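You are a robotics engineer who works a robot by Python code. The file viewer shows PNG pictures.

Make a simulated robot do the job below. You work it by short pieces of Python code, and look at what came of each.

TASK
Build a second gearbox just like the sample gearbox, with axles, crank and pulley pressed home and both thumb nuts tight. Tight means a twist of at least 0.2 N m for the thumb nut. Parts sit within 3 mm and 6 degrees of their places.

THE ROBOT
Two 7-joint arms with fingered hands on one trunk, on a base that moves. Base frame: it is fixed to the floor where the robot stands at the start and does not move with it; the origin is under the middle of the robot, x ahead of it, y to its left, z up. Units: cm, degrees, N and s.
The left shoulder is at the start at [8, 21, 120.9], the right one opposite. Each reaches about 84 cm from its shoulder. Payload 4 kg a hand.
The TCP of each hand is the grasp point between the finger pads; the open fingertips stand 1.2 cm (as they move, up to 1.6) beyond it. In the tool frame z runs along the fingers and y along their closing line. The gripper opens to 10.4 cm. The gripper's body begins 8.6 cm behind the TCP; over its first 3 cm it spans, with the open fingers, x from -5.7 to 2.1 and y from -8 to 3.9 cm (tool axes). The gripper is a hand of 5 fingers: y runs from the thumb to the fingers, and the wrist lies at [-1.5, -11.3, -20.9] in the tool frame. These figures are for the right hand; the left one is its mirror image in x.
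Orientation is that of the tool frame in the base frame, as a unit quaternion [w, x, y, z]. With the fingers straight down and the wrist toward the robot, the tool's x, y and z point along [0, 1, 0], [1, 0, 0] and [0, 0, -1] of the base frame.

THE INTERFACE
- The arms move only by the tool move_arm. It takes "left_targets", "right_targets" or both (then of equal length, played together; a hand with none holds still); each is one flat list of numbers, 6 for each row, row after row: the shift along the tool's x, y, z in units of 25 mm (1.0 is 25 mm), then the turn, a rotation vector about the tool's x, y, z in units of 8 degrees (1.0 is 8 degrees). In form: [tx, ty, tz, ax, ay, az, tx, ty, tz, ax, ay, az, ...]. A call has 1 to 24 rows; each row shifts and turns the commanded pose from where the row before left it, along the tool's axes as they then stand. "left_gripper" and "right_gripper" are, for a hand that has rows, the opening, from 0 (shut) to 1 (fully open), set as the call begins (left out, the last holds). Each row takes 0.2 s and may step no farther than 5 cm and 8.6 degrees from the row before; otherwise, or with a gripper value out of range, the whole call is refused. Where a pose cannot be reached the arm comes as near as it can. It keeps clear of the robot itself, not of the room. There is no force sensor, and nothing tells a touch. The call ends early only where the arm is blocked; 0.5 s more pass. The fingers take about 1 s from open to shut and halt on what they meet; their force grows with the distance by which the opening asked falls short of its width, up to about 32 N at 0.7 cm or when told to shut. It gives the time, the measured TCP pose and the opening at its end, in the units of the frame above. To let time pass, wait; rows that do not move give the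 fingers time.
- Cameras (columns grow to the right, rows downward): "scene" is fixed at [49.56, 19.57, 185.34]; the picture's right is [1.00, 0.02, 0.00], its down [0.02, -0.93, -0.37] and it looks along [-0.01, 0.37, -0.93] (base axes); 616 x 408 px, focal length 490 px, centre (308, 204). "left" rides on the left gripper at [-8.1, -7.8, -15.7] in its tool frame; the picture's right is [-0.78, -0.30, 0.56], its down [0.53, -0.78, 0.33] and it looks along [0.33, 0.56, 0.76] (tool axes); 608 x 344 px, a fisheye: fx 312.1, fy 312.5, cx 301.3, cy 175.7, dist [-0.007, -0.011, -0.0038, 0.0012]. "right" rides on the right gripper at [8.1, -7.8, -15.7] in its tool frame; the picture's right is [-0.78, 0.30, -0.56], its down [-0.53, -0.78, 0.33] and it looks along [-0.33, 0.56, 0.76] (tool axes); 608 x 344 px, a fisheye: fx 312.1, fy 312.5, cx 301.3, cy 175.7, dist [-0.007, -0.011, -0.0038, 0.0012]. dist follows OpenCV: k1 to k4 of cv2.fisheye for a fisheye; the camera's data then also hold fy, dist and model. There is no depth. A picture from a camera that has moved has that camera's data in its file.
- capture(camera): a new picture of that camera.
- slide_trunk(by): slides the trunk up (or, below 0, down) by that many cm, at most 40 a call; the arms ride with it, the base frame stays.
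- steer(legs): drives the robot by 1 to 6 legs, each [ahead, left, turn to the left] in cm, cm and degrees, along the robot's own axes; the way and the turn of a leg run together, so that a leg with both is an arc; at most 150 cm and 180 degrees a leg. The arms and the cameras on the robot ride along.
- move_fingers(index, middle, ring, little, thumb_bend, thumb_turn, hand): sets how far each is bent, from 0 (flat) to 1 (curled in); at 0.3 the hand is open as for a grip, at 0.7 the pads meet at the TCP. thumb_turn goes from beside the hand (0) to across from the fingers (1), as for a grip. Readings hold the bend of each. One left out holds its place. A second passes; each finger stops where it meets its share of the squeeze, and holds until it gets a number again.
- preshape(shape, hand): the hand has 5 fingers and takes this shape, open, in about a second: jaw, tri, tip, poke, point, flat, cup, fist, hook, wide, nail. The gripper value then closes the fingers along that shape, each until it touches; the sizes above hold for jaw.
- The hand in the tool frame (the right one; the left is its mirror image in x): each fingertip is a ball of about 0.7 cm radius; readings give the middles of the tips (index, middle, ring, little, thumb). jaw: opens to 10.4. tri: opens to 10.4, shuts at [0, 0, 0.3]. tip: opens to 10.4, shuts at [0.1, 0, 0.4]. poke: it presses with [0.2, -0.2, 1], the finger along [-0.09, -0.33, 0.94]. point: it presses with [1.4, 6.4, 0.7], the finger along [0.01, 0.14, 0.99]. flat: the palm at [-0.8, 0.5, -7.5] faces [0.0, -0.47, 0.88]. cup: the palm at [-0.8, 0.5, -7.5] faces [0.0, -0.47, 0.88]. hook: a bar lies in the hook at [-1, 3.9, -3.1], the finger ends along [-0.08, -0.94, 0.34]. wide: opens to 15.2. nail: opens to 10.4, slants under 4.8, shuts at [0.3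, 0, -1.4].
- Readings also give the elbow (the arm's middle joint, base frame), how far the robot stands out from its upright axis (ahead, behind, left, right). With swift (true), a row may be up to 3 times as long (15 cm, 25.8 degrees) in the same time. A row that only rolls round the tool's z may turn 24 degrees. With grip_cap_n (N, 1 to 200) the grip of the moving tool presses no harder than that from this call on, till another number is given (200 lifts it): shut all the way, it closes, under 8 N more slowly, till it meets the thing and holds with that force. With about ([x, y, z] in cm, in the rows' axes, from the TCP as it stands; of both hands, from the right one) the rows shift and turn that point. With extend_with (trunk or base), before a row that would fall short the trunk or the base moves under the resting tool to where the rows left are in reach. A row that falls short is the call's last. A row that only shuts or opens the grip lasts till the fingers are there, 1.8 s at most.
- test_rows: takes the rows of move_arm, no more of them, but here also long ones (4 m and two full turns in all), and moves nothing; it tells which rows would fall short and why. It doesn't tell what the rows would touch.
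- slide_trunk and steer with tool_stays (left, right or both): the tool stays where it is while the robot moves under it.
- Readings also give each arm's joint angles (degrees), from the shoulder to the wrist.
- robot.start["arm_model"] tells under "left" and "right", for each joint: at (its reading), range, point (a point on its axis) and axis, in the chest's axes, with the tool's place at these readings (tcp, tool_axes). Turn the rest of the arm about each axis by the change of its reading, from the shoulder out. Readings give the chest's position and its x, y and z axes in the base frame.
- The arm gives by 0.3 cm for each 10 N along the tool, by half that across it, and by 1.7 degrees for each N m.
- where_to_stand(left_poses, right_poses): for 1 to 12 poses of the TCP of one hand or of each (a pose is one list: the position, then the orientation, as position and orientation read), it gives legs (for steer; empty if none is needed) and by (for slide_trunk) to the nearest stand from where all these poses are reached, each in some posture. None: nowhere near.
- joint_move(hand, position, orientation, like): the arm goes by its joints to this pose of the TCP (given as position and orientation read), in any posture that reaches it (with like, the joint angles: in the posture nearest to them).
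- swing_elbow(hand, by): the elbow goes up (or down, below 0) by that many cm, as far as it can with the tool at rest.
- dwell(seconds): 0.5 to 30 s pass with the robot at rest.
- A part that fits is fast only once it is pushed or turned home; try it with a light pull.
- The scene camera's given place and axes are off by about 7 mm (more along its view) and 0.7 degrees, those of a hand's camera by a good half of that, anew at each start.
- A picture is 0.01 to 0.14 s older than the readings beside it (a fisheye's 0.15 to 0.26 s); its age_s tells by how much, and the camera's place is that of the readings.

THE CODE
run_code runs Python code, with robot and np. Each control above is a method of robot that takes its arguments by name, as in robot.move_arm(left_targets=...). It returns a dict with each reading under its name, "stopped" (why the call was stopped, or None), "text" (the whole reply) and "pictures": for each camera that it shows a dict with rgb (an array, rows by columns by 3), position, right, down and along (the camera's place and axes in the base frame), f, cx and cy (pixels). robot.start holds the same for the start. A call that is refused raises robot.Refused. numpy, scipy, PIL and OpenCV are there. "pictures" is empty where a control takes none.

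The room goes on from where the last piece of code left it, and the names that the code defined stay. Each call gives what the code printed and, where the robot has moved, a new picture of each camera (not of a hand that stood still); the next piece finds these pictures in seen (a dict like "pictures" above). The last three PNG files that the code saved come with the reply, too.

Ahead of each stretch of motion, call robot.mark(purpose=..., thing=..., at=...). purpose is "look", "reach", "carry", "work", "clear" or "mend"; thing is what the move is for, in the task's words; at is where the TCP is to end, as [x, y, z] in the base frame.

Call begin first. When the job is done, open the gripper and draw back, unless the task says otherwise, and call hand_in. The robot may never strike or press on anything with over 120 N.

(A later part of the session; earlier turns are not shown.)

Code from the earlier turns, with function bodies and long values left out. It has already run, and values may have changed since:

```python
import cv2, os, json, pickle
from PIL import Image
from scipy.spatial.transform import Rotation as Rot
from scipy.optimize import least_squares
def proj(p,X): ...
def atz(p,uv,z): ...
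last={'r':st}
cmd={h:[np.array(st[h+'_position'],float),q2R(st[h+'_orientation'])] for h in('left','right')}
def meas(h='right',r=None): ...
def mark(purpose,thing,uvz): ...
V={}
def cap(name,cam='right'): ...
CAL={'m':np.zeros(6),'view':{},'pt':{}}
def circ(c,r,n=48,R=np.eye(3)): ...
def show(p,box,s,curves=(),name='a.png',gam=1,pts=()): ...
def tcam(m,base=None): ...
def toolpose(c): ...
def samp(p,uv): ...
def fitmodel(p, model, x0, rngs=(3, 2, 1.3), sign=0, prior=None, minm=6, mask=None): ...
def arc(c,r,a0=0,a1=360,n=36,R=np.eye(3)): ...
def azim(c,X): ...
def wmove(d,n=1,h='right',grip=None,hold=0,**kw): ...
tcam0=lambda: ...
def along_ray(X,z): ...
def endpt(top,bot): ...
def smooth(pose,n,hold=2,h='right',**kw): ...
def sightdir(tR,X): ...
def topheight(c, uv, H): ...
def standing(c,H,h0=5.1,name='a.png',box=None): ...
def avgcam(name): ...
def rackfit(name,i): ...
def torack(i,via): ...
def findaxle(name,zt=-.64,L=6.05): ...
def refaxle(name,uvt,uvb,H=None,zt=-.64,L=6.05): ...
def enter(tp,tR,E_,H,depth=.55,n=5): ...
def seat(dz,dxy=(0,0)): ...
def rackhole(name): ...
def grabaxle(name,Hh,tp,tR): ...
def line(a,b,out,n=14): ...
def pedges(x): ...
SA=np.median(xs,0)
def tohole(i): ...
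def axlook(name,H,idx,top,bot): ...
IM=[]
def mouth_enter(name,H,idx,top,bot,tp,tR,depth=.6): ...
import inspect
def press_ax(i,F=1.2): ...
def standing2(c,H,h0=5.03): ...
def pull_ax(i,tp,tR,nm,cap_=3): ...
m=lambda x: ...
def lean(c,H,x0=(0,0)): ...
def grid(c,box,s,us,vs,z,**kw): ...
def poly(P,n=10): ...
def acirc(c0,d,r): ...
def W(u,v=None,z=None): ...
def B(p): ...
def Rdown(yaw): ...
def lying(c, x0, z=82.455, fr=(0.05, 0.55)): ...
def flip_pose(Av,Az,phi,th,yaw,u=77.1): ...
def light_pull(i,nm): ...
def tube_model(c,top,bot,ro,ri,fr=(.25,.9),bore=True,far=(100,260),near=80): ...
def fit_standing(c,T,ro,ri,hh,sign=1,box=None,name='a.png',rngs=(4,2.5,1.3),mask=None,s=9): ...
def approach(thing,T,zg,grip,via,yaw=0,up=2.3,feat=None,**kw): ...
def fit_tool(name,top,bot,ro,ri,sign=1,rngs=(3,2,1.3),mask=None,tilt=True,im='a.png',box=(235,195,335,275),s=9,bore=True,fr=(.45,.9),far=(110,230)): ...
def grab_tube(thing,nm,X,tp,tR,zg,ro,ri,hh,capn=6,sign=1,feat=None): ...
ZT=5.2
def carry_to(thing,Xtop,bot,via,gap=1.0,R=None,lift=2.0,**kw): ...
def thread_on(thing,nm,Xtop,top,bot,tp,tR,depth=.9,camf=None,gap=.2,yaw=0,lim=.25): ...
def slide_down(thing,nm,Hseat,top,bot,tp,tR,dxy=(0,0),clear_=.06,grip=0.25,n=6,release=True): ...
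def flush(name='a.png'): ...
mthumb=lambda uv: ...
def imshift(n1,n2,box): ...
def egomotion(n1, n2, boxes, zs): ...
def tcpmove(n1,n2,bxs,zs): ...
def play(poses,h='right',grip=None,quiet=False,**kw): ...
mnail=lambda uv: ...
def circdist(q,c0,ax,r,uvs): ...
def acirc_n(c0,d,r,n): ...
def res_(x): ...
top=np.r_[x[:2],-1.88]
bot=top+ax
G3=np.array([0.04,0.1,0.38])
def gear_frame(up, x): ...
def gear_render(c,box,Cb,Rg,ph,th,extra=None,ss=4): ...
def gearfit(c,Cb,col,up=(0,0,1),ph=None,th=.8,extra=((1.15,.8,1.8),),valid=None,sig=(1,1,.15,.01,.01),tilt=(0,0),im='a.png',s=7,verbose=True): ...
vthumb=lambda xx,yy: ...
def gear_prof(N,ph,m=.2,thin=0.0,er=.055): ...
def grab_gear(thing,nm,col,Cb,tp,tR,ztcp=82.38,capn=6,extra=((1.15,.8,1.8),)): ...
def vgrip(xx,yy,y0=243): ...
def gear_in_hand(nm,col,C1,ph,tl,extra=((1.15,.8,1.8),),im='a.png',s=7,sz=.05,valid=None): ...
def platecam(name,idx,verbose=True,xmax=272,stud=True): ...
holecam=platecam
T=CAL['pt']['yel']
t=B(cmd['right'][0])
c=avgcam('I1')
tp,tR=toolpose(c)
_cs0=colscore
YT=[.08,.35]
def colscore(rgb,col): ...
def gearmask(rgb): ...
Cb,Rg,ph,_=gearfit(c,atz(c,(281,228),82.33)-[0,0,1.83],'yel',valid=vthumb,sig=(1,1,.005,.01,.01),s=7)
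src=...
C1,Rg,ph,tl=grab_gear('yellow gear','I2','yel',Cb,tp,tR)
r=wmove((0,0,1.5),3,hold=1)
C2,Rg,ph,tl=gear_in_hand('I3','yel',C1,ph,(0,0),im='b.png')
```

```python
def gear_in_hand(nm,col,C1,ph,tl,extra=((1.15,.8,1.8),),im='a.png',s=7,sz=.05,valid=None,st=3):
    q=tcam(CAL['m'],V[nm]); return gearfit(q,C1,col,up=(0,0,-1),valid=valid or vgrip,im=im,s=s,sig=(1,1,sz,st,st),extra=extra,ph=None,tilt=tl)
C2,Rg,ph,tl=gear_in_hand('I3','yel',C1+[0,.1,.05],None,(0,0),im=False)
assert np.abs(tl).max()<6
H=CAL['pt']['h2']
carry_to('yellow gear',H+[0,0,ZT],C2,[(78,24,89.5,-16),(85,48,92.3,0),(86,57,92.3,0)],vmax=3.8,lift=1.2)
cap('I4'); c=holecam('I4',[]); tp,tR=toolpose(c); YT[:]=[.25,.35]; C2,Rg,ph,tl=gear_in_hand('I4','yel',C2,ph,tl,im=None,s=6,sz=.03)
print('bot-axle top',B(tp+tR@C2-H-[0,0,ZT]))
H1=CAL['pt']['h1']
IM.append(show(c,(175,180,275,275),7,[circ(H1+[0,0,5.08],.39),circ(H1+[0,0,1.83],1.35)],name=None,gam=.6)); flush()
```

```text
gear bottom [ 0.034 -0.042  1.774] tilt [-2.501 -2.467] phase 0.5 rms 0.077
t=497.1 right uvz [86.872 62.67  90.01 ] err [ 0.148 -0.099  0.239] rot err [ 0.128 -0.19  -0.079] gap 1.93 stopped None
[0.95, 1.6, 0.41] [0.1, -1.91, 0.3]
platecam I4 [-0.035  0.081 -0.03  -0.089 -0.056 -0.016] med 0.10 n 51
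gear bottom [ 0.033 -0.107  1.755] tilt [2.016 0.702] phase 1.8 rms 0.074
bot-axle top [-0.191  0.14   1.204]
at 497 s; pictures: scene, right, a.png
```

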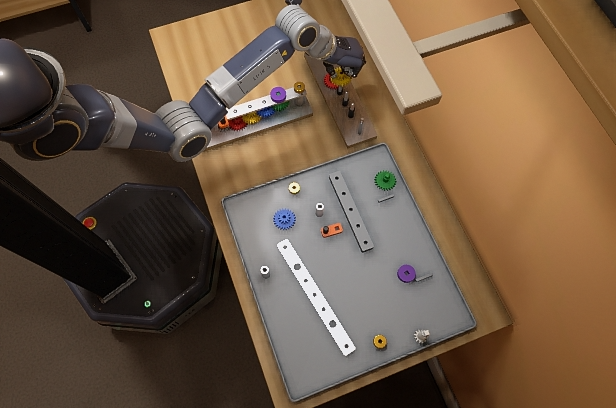

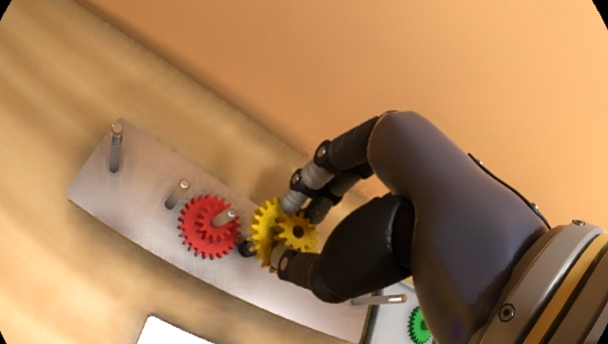

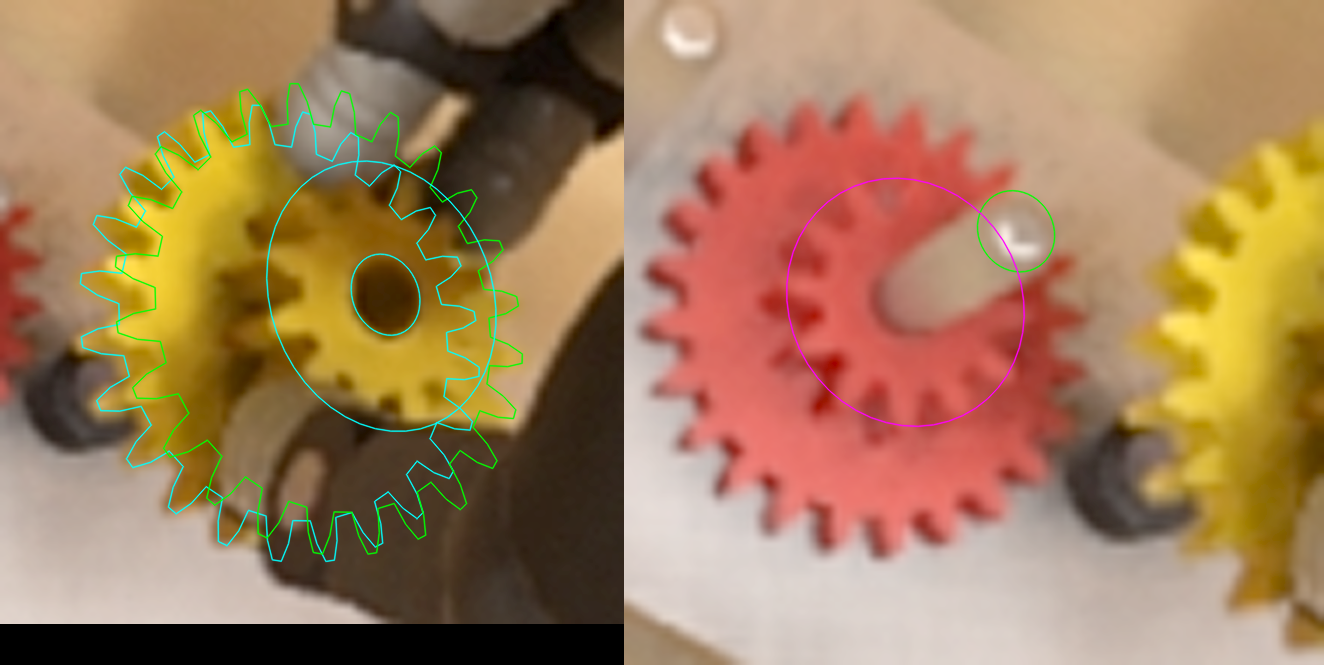

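```python
def pin_phase(c,Ct,N=12,r=1.13,span=(-125,110),show_=True):
    az=azim(c,Ct); a=np.radians(az+np.linspace(*span,200)); out=[]
    for rr in (r-.08,r,r+.08):
        P=Ct+rr*np.c_[np.cos(a),np.sin(a),0*a]; v=samp(c,proj(c,P)).sum(1); v=v-cv2.GaussianBlur(v.reshape(-1,1),(0,0),200*360/N/(span[1]-span[0])*.7).ravel()
        out.append((v*np.exp(1j*N*a)).mean())
    z=np.sum(out); return np.degrees(np.angle(z))/N%(360/N),abs(z)/3
def world_phase(tR,Rg,ph):
    d=tR@Rg@[np.cos(np.radians(ph)),np.sin(np.radians(ph)),0]; return np.degrees(np.arctan2(d[1],d[0]))
def mesh_yaw(pp,gp,Pc,Gc):
    psi=np.degrees(np.arctan2(*(Gc-Pc)[1::-1])); a=pp-psi; b=gp-psi-180
    return ((15-a-2*b+15)%30-15)/2
Cr,Rr,phr,_=gearfit(c,H1,'red',sig=(.03,.03,.1,.01,.01),im=False,valid=lambda x,y:x<244)
pp,amp=pin_phase(c,Cr+[0,0,1.83]); gp=world_phase(tR,Rg,ph); my=mesh_yaw(pp,gp,H1,H); print('red big',phr%15,'pinion',pp,amp,'yellow',gp%15,'turn',my)
pr=gear_prof(12,pp); pr=np.vstack([pr,pr[:1]])
show(c,(175,185,250,265),10,[(Cr+pr+[0,0,1.83],0)],gam=.7);
```

```text
gear bottom [86.893 66.177 81.659] tilt [-0.  0.] phase 7.9 rms 0.222
red big 7.911795047135239 pinion 15.274844253327172 29.382485758874466 yellow 8.695226046743684 turn -5.372728243764669
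at 497 s; pictures: a.png
```

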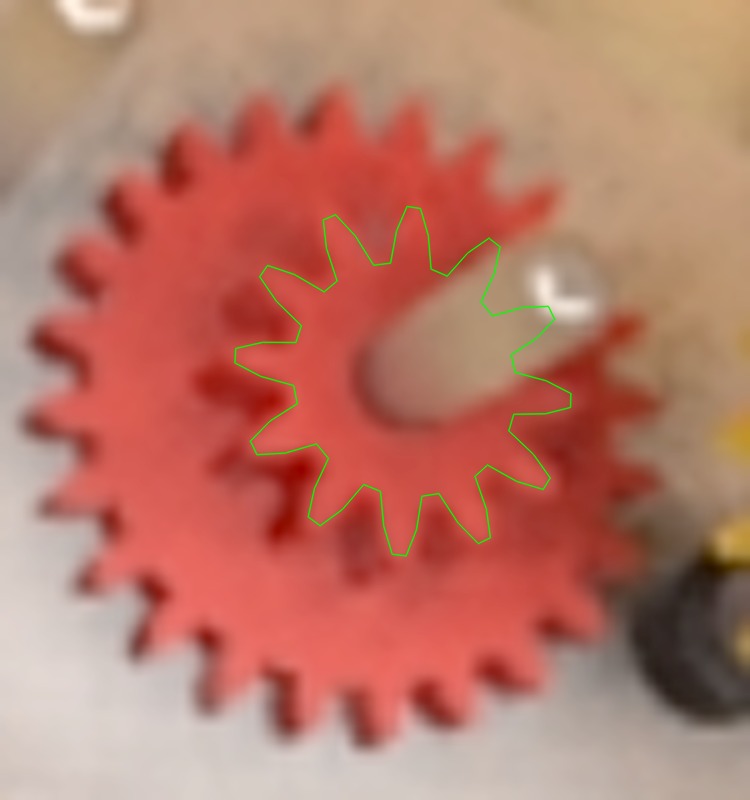

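```python
topg=C2+Rg@[0,0,1.8]
c,tp,tR,ok=thread_on('yellow gear','I5',H+[0,0,ZT],topg,C2,tp,tR,depth=.9,yaw=my)
C3,Rg3,ph3,tl3=gear_in_hand('I5b' if ok else 'I5a','yel',C2,ph,tl,s=6,sz=.15)
gp=world_phase(tR,Rg3,ph3); print('turn left',mesh_yaw(pp,gp,H1,H),'bottom now',B(tp+tR@C3-H-[0,0,ZT]))
```

```text
at tip [ 0.022 -0.156  0.257] tilt [ 0.111 -0.045]
t=499.8 right uvz [87.008 62.659 88.93 ] err [ 0.173 -0.116  1.317] rot err [ 0.501 -0.848  0.147] gap 1.88 stopped None
[0.85, 1.46, 0.41] [-0.08, -1.93, 0.34]
in [0.161 0.035 0.174]
gear bottom [-0.154 -0.158  1.713] tilt [ 4.526 -1.536] phase 3.2 rms 0.080
turn left -1.555288215148721 bottom now [ 0.091 -0.146  0.215]
at 500 s; pictures: scene, right, a.png
```

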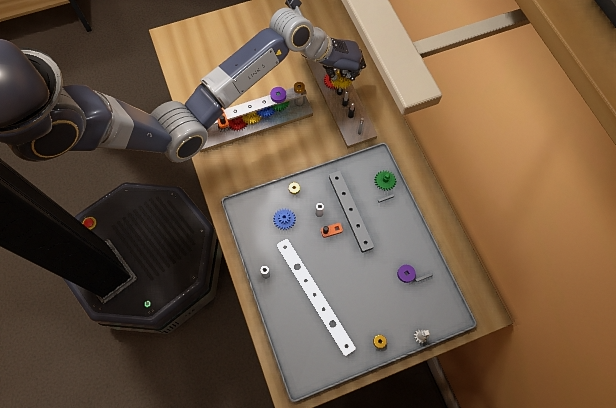

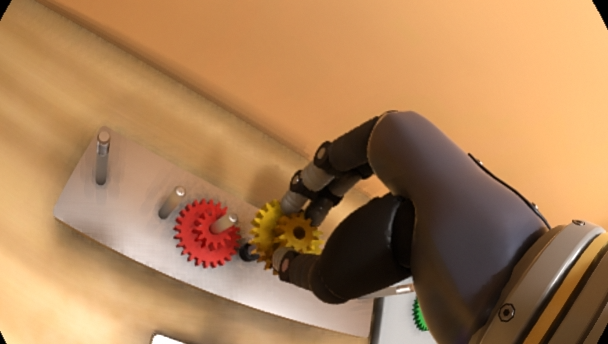

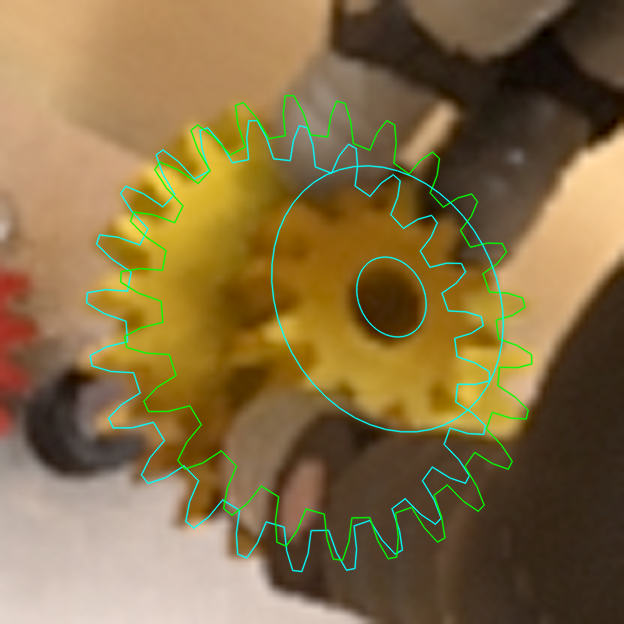

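```python
mark('mend','yellow gear',B(cmd['right'][0])+[0,0,1.35]); r=smooth((cmd['right'][0]+[0,0,1.35],cmd['right'][1]),3,hold=1)
cap('I6'); c=holecam('I6',[]); tp,tR=toolpose(c)
def along_z(X,z): d=X-tcam0(); return X+d/d[2]*(z-X[2])
C2,Rg,ph,tl=gear_in_hand('I6','yel',along_z(C2,1.92),ph,tl,s=6,sz=.005,im=None); print('bot-axle top',B(tp+tR@C2-H-[0,0,ZT]))
def bore_fit(nm,Ct,Rg,r=.42):
    q=tcam(CAL['m'],V[nm]); x,e,res=fitmodel(q,lambda x:arc([x[0],x[1],Ct[2]],r,0,360,24,Rg),Ct[:2],sign=1,minm=5); return np.r_[x,Ct[2]],res
topg=C2+Rg@[0,0,1.83]; print(topg,bore_fit('I6',topg,Rg))
IM.append(show(c,(165,175,265,275),6,[circ(H1+[0,0,5.08],.39),circ(CAL['pt']['h0']+[0,0,5.08],.39),circ(H+[0,0,1],.73)],name=None,gam=.6)); flush()
```

```text
t=500.9 right uvz [86.869 62.607 89.04 ] err [ 0.034 -0.167  0.077] rot err [ 0.146 -0.26   0.043] gap 1.82 stopped None
platecam I6 [ 0.041 -0.027  0.068 -0.002  0.059  0.045] med 0.11 n 50
gear bottom [-0.031 -0.104  1.92 ] tilt [3.786 0.425] phase 4.8 rms 0.089
bot-axle top [ 0.037 -0.113  0.085]
[-0.045  0.016  0.094] (array([-0.091, -0.053,  0.094]), np.float64(0.11800617065771352))
at 501 s; pictures: scene, a.png
```

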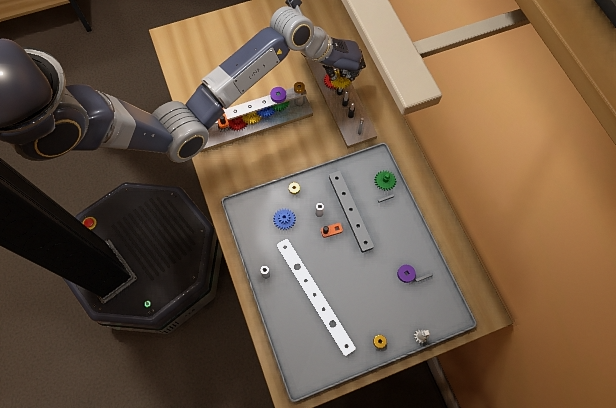

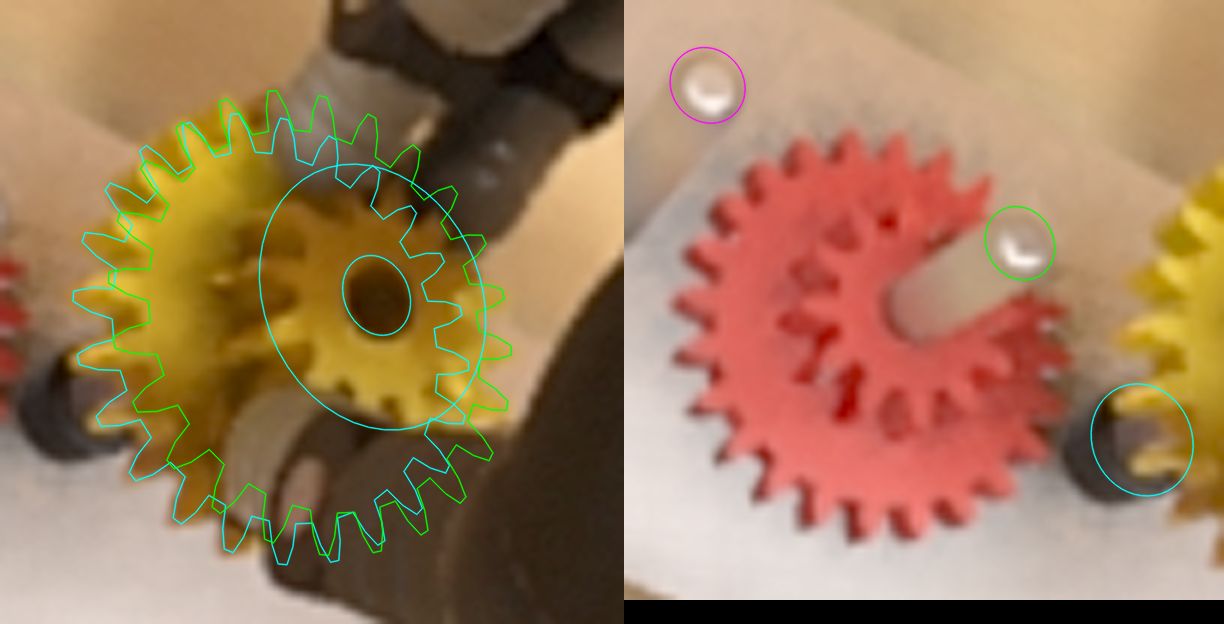

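```python
def matte(rgb,inner,outer,excl):
    I=rgb.astype(np.float32); fg=(I[inner]/np.linalg.norm(I[inner],axis=1)[:,None]); fg=np.median(fg,0); fg/=np.linalg.norm(fg)
    Pp=I-(I@fg)[...,None]*fg; w=(~outer&~excl).astype(np.float32)
    bg=np.zeros_like(Pp); acc=np.zeros(w.shape,np.float32)
    for sg_,k in ((1.5,1.),(3.,.02),(6.,.0005)):
        bg+=k*cv2.GaussianBlur(Pp*w[...,None],(0,0),sg_); acc+=k*cv2.GaussianBlur(w,(0,0),sg_)
    bg/=acc[...,None]+1e-12; n2=(bg*bg).sum(2)
    return np.clip(1-(Pp*bg).sum(2)/(n2+1e-6),-.2,1.1),np.sqrt(n2)
def gearfit2(c,Cb,up=(0,0,1),ph=None,th=.8,extra=((1.15,.8,1.8),),valid=None,sig=(1,1,.15,.01,.01),tilt=(0,0),im='a.png',s=7,bore=None,er=None,verbose=True):
    Rg=gear_frame(up,tilt); u,v=proj(c,Cb+Rg@[0,0,.6])[0]; rad=int(3.5*312/np.linalg.norm(c['position']-Cb)*1.05)
    box=(max(int(u)-rad,0),max(int(v)-rad,0),min(int(u)+rad,608),min(int(v)+rad,344)); x0,y0,x1,y1=box; yy,xx=np.mgrid[y0:y1,x0:x1]
    ok=np.ones(xx.shape,bool) if valid is None else valid(xx,yy)
    def disc(p,r):
        m=np.zeros(xx.shape,np.uint8); R_=gear_frame(up,p[3:5])
        for z in (0,th/2,th): cv2.fillPoly(m,[np.round(proj(c,p[:3]+circ([0,0,z],r)@R_.T)-[x0,y0]).astype(np.int32)],1)
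        return m>0
    p0=np.r_[Cb,tilt,0.]; p=p0.copy(); p[5]=ph or 0
    for rep,ro_ in enumerate((3.0,2.85)):
        outer=disc(p,ro_); obs,nb=matte(c['rgb'][y0:y1,x0:x1],disc(p,1.9)&ok,outer,~ok); use=ok&outer&~disc(p,1.85)&(nb>22)
        def f(p):
            R_=gear_frame(up,p[3:5]); r=(gear_render(c,box,p[:3],R_,p[5],th,extra)-obs)[use]
            return r if bore is None else np.r_[r,(proj(c,p[:3]+R_@[0,0,bore[1]])[0]-bore[0])*2.]
        def gn(p,free,its):
            st=np.array([.02,.02,.03,.7,.7,.6]); sg=np.r_[sig,1e3]
            for _ in range(its):
                r0=f(p); J=np.stack([(f(p+st*np.eye(6)[k])-f(p-st*np.eye(6)[k]))/(2*st[k]) for k in free],1); w=1/(1+(r0/.4)**2)/.5**2
                if bore is not None: w[-2:]=4
                A=J.T@(J*w[:,None])+np.diag(1/sg[free]**2); b=-J.T@(w*r0)-(p-p0)[free]/sg[free]**2; p=p.copy(); p[free]+=np.linalg.solve(A,b)
            return p
        if rep==0 and ph is None: p=min([gn(np.r_[p[:5],a],[0,1,5],4) for a in (0,4,8,11.5)],key=lambda p_:(f(p_)**2).sum())
        p=gn(p,[0,1,2,3,4,5],5)
    Rg=gear_frame(up,p[3:5])
    if verbose: print('gear bottom',(B(p[:3]) if up[2]>0 else p[:3]),'tilt',p[3:5],'phase %.1f'%(p[5]%15),'rms %.3f'%np.sqrt((f(p)**2).mean()))
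    pr=gear_prof(24,p[5]); pr=np.vstack([pr,pr[:1]])
    if im!=False:
        o=show(c,box,s,[(p[:3]+pr@Rg.T,2),(p[:3]+(pr+[0,0,th])@Rg.T,0),(p[:3]+circ([0,0,1.83],.42)@Rg.T,2)],im,gam=.7)
        if im is None: IM.append(o)
    last['matte']=(obs*use,box)
    return p[:3],Rg,p[5],p[3:5]
# calibrate on known cases
for nm_,cam_,C0 in (('H1',CAL['C']['H1'],W(83.713,22.319,80.5)),('I1',CAL['C']['I1'],W(76.339,14.053,80.5))):
    gearfit2(cam_,C0,valid=vthumb,im=False,sig=(1,1,.5,.01,.01)); gearfit2(cam_,C0,valid=vthumb,im=False,sig=(1,1,.005,4,4))
for nm_ in ('H3','H4','H5b','I3','I4','I6'):
    print(nm_,end=' '); gearfit2(tcam(CAL['m'],V[nm_]),np.array([-.05,-.08,1.92]),up=(0,0,-1),valid=vgrip,sig=(1,1,.005,4,4),im=None if nm_ in('I6',) else False,s=6)
o,bx_=last['matte']; IM.append(cv2.resize(np.repeat((np.clip(o,0,1)*255).astype(np.uint8)[...,None],3,2),None,fx=6,fy=6,interpolation=cv2.INTER_NEAREST)); flush()
```

```text
gear bottom [83.598 22.505 80.81 ] tilt [ 0. -0.] phase 13.4 rms 0.115
gear bottom [83.715 22.363 80.502] tilt [-0.51  -3.716] phase 13.8 rms 0.117
gear bottom [76.22  14.267 80.851] tilt [-0. -0.] phase 10.4 rms 0.162
gear bottom [76.331 14.081 80.502] tilt [-2.746 -3.46 ] phase 10.5 rms 0.164
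H3 gear bottom [ 0.003 -0.055  1.92 ] tilt [-3.671 -2.453] phase 0.6 rms 0.194
H4 gear bottom [-0.052 -0.024  1.92 ] tilt [0.703 1.964] phase 0.0 rms 0.099
H5b gear bottom [-0.117  0.024  1.92 ] tilt [-0.068  0.02 ] phase 1.2 rms 0.137
I3 gear bottom [ 0.067 -0.051  1.92 ] tilt [-5.01 -1.76] phase 1.3 rms 0.199
I4 gear bottom [-0.021 -0.031  1.92 ] tilt [-1.21   2.347] phase 2.3 rms 0.221
I6 gear bottom [-0.004 -0.103  1.92 ] tilt [0.317 3.726] phase 5.7 rms 0.238
at 501 s; pictures: a.png
```

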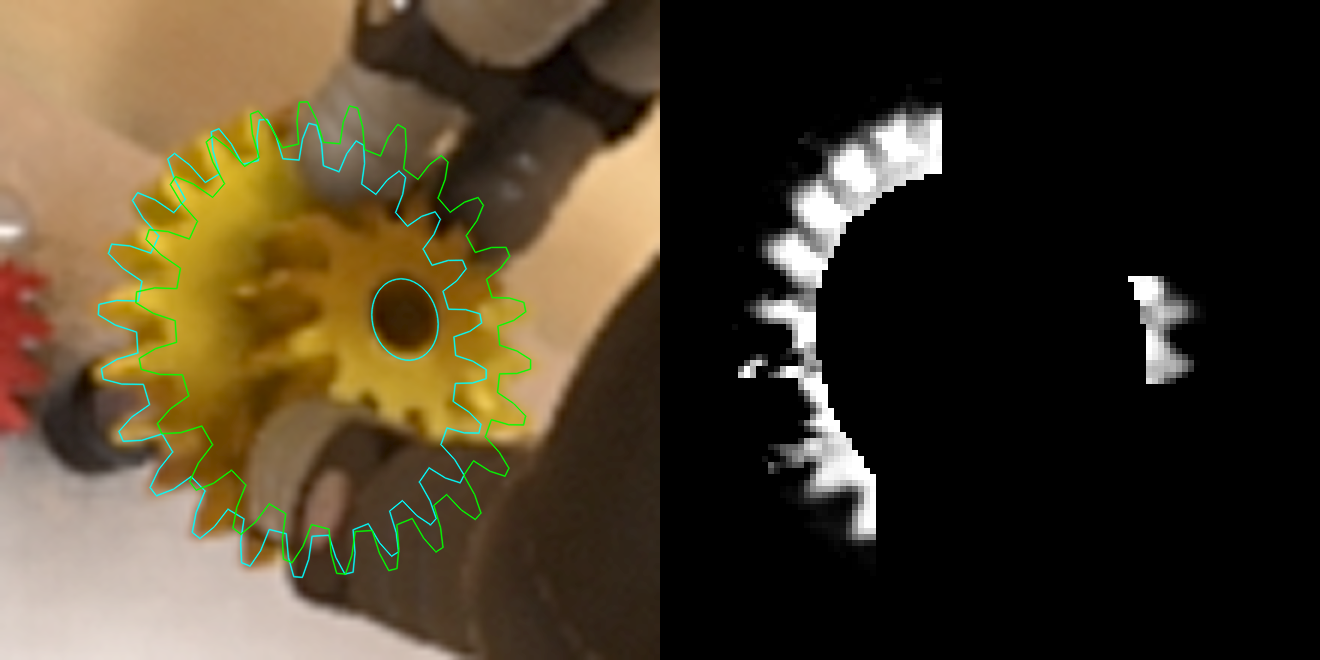

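```python
import inspect
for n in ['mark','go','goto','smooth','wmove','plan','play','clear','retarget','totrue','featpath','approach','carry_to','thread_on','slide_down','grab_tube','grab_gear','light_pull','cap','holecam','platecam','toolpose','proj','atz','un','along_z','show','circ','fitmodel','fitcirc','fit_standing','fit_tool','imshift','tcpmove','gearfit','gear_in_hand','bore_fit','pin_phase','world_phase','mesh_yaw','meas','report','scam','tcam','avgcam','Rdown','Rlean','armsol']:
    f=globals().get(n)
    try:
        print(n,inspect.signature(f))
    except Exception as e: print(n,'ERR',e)
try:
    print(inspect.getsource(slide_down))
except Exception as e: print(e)
print(cmd)
print(meas())
print(B(tp),tR)
print(CAL['pt'])
```

```text
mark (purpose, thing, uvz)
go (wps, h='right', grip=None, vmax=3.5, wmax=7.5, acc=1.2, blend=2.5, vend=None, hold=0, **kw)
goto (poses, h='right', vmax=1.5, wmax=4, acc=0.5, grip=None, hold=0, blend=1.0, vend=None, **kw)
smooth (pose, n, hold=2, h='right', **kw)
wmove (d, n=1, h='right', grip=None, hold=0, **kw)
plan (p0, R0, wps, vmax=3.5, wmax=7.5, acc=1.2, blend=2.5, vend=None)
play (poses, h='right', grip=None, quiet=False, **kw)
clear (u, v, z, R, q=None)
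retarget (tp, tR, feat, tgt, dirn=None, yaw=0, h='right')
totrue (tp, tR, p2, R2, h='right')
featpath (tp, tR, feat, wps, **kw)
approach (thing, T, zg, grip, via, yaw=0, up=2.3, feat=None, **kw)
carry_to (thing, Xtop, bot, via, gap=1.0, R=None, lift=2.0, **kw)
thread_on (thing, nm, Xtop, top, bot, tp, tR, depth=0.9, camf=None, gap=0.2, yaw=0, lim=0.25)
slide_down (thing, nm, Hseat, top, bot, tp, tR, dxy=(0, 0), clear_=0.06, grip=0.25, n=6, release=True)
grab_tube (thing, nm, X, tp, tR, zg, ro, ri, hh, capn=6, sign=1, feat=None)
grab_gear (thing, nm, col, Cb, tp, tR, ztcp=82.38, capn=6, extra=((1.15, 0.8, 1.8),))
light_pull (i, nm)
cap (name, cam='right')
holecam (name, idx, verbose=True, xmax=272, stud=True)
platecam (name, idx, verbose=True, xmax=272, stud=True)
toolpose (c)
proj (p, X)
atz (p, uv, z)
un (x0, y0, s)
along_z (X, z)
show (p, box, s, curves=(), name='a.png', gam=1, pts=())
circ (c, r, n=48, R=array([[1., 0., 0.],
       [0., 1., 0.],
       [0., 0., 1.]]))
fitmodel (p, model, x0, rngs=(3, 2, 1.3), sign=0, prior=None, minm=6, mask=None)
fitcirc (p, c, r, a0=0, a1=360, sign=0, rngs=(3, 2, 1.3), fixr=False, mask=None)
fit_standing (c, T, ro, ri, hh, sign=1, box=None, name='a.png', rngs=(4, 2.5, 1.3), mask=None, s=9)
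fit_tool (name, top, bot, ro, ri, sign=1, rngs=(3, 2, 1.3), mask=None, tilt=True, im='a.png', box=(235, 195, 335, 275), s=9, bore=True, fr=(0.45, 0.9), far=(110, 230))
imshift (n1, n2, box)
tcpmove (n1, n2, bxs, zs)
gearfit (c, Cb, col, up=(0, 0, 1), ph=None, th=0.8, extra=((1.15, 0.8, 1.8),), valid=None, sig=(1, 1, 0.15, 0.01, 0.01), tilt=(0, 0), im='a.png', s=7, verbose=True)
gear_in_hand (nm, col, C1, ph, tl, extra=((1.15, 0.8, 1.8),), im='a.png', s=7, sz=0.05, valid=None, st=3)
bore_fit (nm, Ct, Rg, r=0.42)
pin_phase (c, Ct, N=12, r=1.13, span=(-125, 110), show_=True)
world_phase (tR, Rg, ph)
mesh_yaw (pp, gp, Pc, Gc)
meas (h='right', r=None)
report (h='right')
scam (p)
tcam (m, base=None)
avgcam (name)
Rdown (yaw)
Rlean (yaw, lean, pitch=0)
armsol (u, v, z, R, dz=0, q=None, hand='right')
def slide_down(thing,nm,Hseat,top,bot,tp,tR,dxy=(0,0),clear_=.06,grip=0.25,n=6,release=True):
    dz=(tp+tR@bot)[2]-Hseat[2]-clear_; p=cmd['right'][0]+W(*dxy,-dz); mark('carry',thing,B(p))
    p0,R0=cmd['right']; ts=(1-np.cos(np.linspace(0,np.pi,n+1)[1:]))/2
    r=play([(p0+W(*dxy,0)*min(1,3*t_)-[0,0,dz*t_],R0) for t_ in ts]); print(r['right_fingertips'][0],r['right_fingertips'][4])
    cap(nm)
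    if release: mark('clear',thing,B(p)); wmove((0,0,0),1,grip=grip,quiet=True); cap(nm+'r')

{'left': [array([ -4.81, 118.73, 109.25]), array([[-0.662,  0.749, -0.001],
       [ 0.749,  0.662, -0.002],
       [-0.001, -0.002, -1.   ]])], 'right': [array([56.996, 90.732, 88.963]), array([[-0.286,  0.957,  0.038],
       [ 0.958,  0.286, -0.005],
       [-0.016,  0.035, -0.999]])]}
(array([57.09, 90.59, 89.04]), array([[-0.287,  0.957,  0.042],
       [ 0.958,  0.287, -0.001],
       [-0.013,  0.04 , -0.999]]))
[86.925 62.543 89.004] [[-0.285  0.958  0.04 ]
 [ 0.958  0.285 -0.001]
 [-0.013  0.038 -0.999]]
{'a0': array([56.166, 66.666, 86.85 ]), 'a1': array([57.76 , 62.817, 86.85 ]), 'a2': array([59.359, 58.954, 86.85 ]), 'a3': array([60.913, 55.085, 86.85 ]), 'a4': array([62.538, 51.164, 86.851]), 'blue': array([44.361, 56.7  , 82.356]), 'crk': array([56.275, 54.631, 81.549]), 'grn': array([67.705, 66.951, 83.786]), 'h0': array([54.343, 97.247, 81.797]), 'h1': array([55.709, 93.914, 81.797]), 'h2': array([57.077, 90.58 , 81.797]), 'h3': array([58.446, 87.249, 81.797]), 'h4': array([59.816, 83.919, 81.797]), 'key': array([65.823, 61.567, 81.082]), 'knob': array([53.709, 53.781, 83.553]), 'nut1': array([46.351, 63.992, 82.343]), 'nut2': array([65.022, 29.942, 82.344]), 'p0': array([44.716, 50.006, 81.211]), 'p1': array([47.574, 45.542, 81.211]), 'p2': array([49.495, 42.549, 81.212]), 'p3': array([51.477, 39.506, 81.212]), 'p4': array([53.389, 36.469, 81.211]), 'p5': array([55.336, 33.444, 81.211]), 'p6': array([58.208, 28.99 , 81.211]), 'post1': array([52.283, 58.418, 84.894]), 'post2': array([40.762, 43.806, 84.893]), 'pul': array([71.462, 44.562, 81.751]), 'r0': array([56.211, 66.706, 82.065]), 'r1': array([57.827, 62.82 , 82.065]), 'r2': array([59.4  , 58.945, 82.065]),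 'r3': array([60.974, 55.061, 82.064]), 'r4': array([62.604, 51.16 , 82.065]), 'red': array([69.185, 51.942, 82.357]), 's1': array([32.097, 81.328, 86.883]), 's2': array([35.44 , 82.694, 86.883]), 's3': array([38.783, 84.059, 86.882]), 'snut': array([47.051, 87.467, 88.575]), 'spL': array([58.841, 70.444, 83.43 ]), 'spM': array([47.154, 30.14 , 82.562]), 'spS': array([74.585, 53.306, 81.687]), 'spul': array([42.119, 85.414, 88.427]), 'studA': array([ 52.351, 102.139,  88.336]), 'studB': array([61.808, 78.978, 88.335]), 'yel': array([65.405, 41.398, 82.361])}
at 501 s; pictures: none, as the robot has not moved
```

```python
print(C1 if 'C1' in globals() else None, Rg, ph, tl, top, bot)
show(V['I6'],(200,170,360,290),6,name='a.png',gam=.8)
Image.fromarray(V['I6']['rgb']).resize((1216,688)).save('b.png')
sc=robot.capture(camera='scene')['pictures']['scene']; Image.fromarray(sc['rgb']).resize((1232,816)).save('c.png')
```

```text
[ 0.048 -0.207  1.797] [[ 1.    -0.    -0.007]
 [ 0.    -0.998  0.066]
 [-0.007 -0.066 -0.998]] 4.815619504018697 [3.786 0.425] [ 0.299 -0.095 -1.88 ] [ 0.315 -0.217 -0.888]
at 501 s; pictures: a.png, b.png, c.png
```

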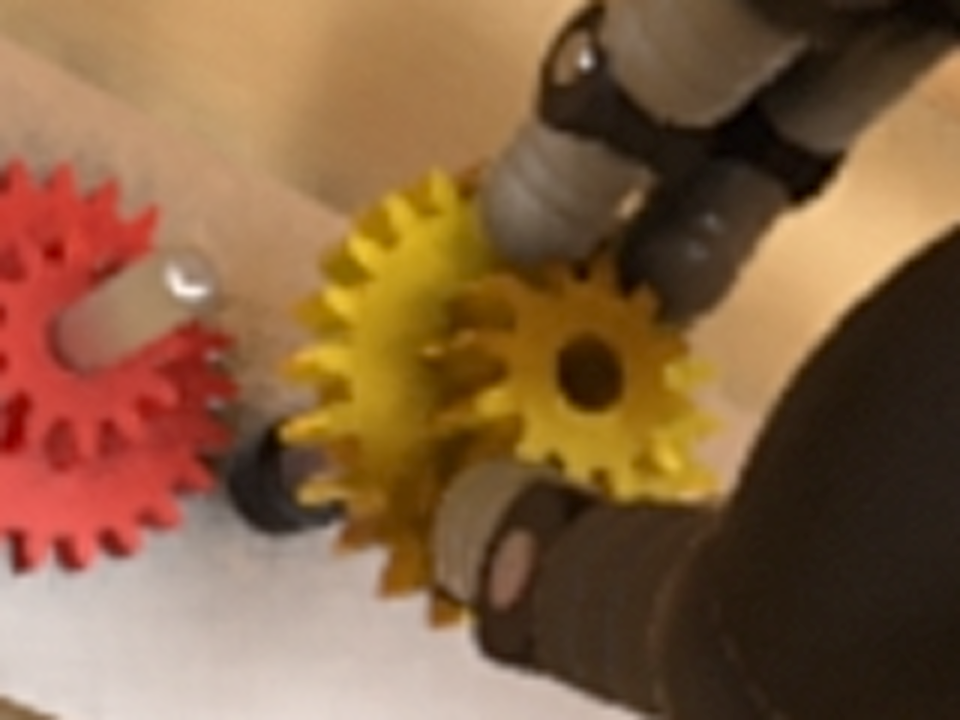

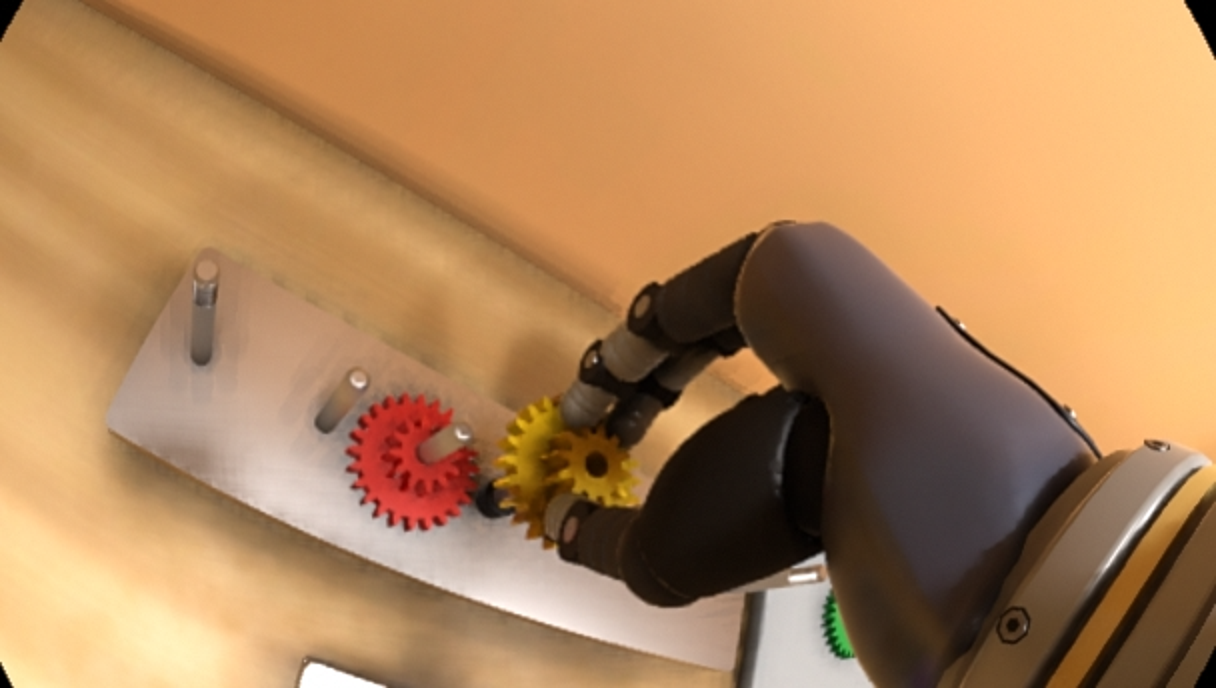

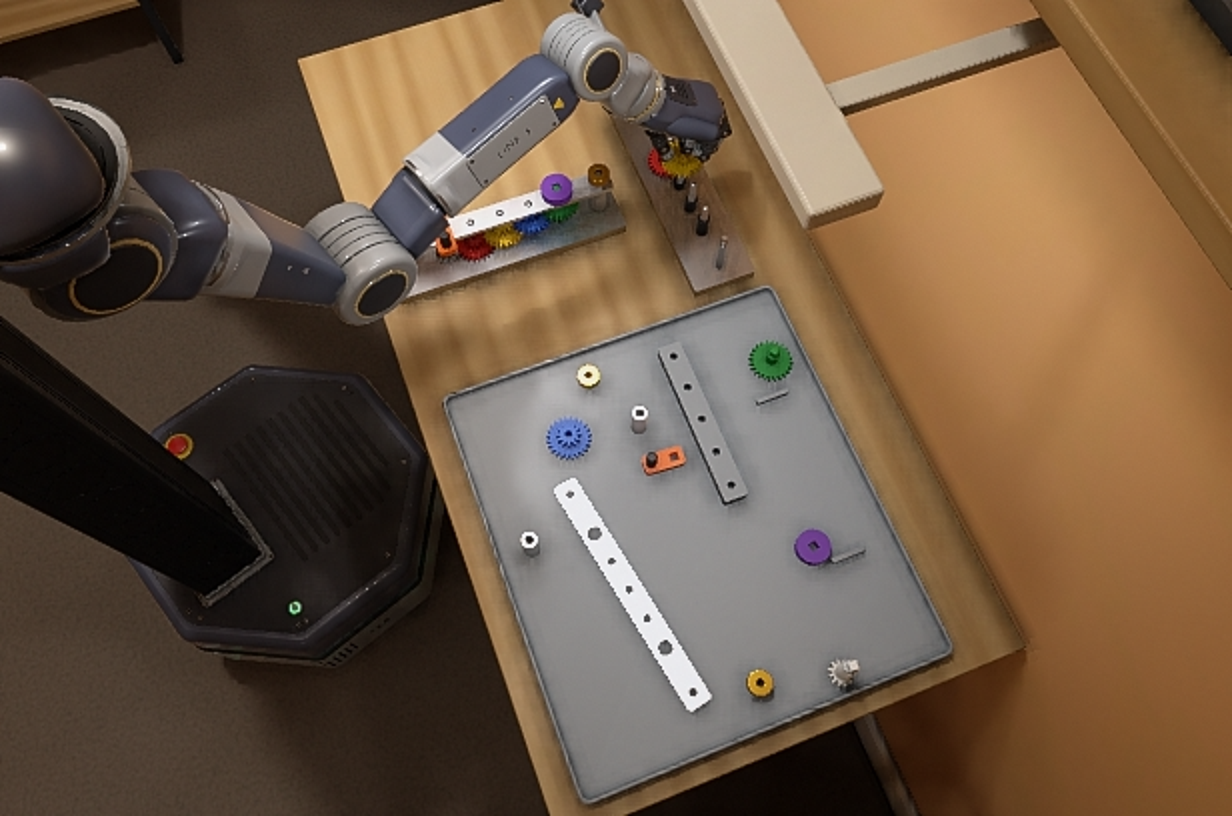

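```python
H=CAL['pt']['h2']; botY=np.array([-.02,-.10,1.92])
print(B(tp+tR@botY-(H+[0,0,5.2])))
p0,R0=cmd['right']; dd=W(-.03,.085,0)
mark('carry','yellow gear',B(p0+dd-[0,0,.45]))
r=play([(p0+dd*a-[0,0,.45*b],R0) for a,b in ((.7,0.0),(1,.1),(1,.4),(1,.75),(1,1),(1,1))]); print(r['right_fingertips'][0],r['right_fingertips'][4])
cap('I7'); c=holecam('I7',[],True); tp,tR=toolpose(c); print('in',B(tp+tR@botY-(H+[0,0,5.2])))
print(imshift('I6','I7',(282,218,316,246)))
show(V['I7'],(200,170,360,290),6,name='a.png',gam=.8)
```

```text
[ 0.042 -0.102  0.085]
t=502.2 right uvz [86.826 62.635 88.82 ] err [ 0.021 -0.224  0.307] rot err [ 0.146 -0.26   0.043] gap 1.83 stopped None
[0.88, 1.49, 0.49] [-0.1, -1.91, 0.36]
platecam I7 [ 0.073 -0.015  0.023 -0.013  0.065  0.048] med 0.10 n 50
in [-0.013 -0.087 -0.039]
[-0.008  0.119]
at 502 s; pictures: scene, right, a.png
```

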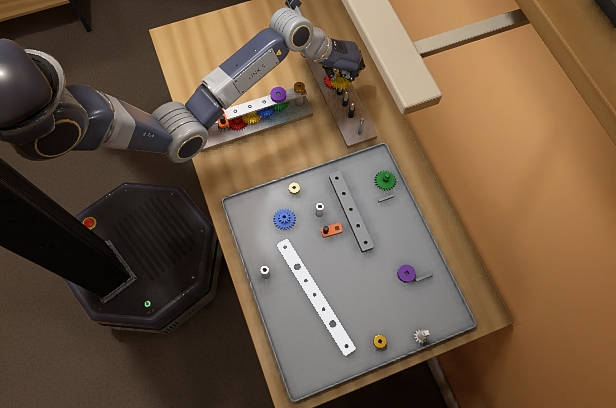

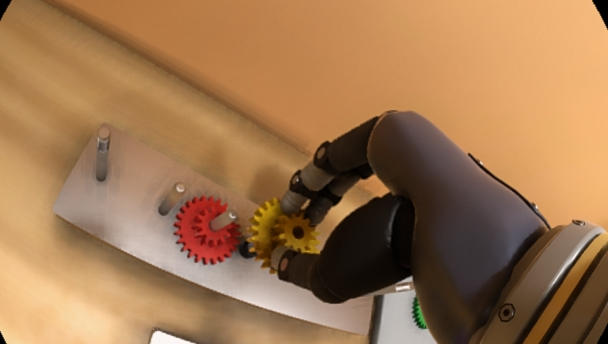

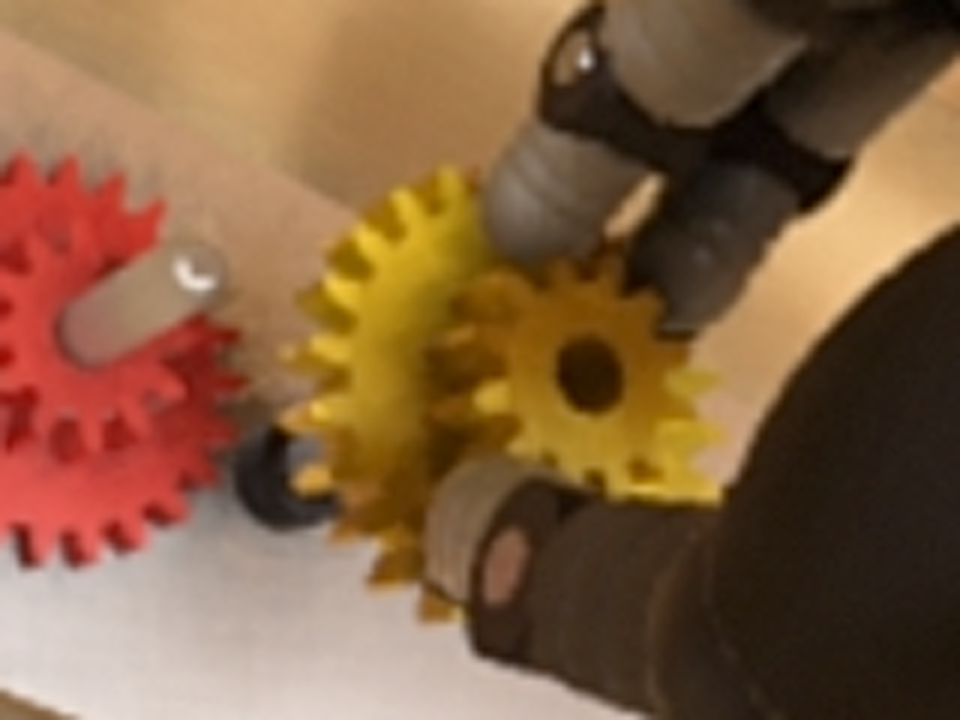

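```python
box=(240,190,328,282); s=12
im=show(V['I7'],box,s,name=None,gam=.75)
Image.fromarray(im).save('a.png')
H1=CAL['pt']['h1']
show(c,(60,100,330,290),4.5,[circ(H1+[0,0,5.08],.397),circ(H1+[0,0,5.2],.28),circ(CAL['pt']['h0']+[0,0,5.08],.397),circ(CAL['pt']['h0'],.397),circ(H+[0,0,5.08],.397),circ(H+[0,0,1],.75),circ(SA,.39)],name='b.png',gam=.8)
print(proj(c,H+[0,0,5.2]),proj(c,tp+tR@botY))
```

```text
[[280.822 236.326]] [[281.548 237.13 ]]
at 502 s; pictures: a.png, b.png
```

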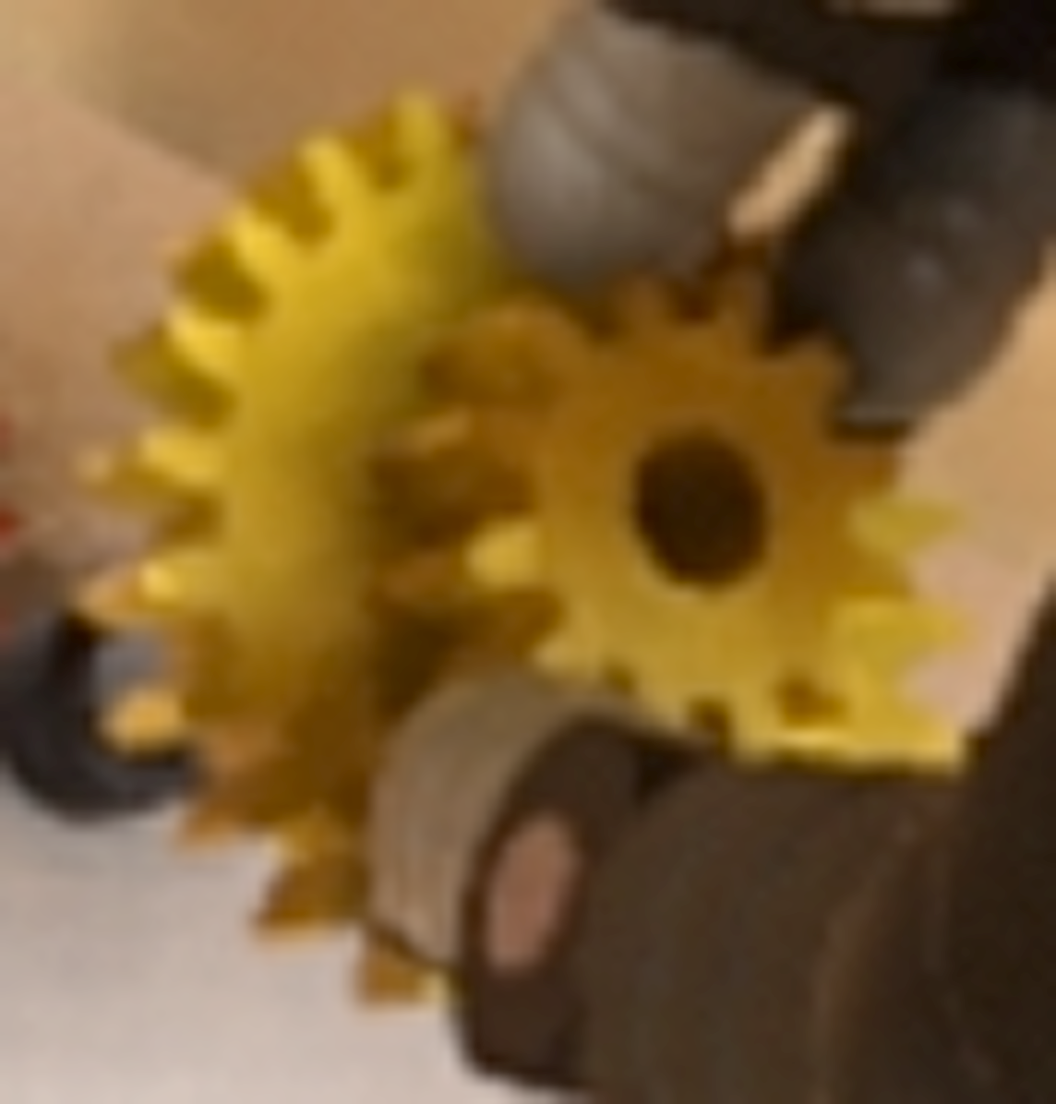

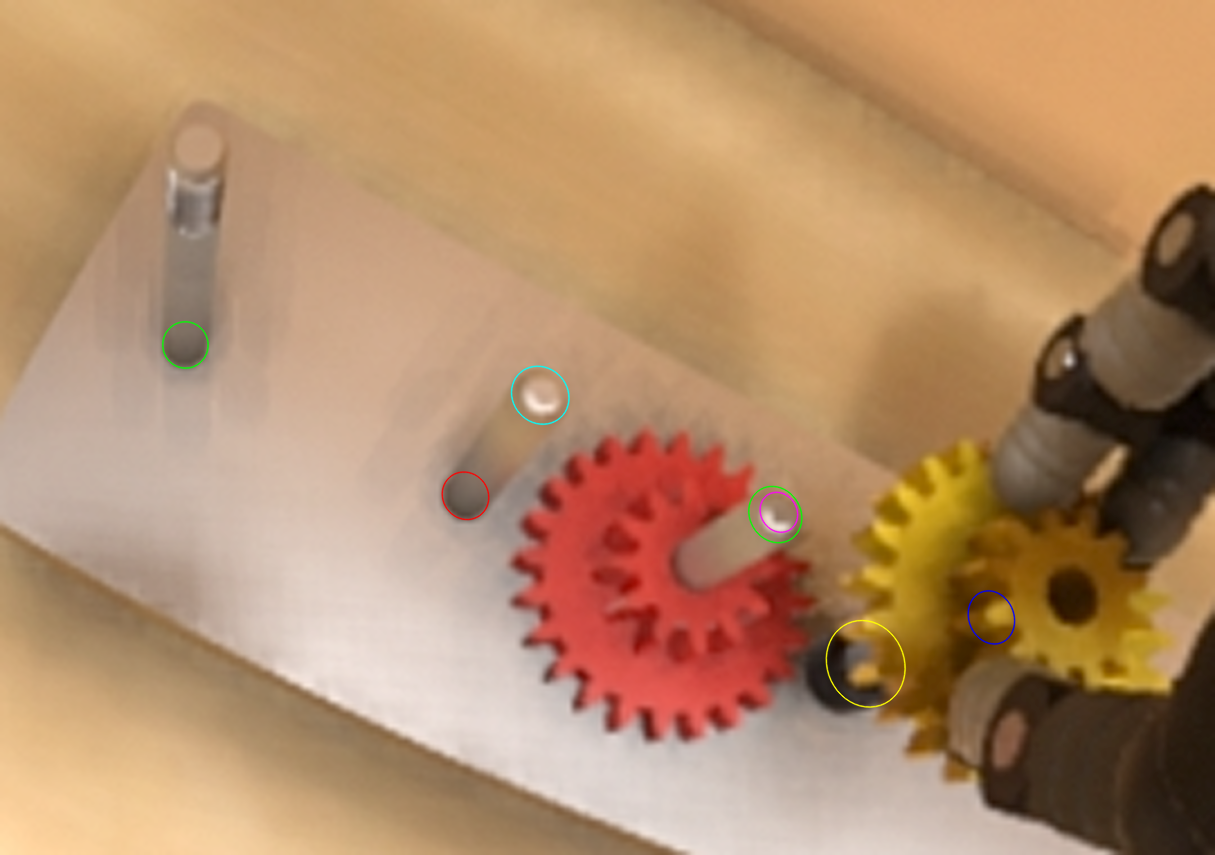

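```python
def pts_fit(cam,obs,x0,sz=.03,zc=None,hp=1.83):
    # world-frame fit; obs: list of (zoomed uv, kind, index); x=[Cx,Cy,Cz,tx,ty,ph,ra]
    def mdl(x):
        Rm=Rot.from_rotvec(np.radians([x[3],x[4],0])).as_matrix(); P=[]
        for uv,k,i in obs:
            a=np.radians(x[5]+15*i)
            if k=='T': p=[x[6]*np.cos(a),x[6]*np.sin(a),.8]
            elif k=='B': p=[x[6]*np.cos(a),x[6]*np.sin(a),0]
            else: p=[0,0,hp]
            P.append(x[:3]+Rm@p)
        return np.array(P)
    U=np.array([o[0] for o in obs],float); w=np.array([4 if o[1]=='C' else 1 for o in obs])
    s=least_squares(lambda x:np.r_[((proj(cam,mdl(x))-U)*w[:,None]).ravel()/.5,(x[2]-x0[2])/sz,(x[6]-2.58)/.05],x0,loss='soft_l1')
    J=s.jac; cov=np.linalg.inv(J.T@J)
    return s.x,np.sqrt(np.diag(cov)),(proj(cam,mdl(s.x))-U)
Z=lambda x,y:((x+.5)/12-.5+240,(y+.5)/12-.5+190)
Tt=[(413,92),(312,143),(228,215),(168,320),(138,447),(140,580)]
Bt=[(165,255),(110,352),(75,470),(72,600),(105,735),(178,842),(255,932),(358,1000)]
Rt=[(965,745),(975,628),(968,517)]
C0=H+[0,0,5.16]
def angof(uv,z):
    P=atz(c,np.array(uv),z); P=np.ravel(P); d=P-C0; return np.degrees(np.arctan2(d[1],d[0])),np.linalg.norm(d[:2])
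print([np.round(angof(Z(*t),C0[2]+.8),2) for t in Tt]); print([np.round(angof(Z(*t),C0[2]),2) for t in Bt]); print([np.round(angof(Z(*t),C0[2]+.8),2) for t in Rt])
```

```text
[array([61.21,  2.5 ]), array([78.21,  2.47]), array([94.05,  2.51]), array([110.01,   2.53]), array([125.85,   2.55]), array([140.92,   2.59])]
[array([93.26,  2.48]), array([108.62,   2.48]), array([124.41,   2.52]), array([139.88,   2.57]), array([155.62,   2.61]), array([170.38,   2.55]), array([-175.76,    2.58]), array([-160.64,    2.6 ])]
[array([-71.31,   2.76]), array([-56.76,   2.73]), array([-43.05,   2.73])]
at 502 s; pictures: none, as the robot has not moved
```

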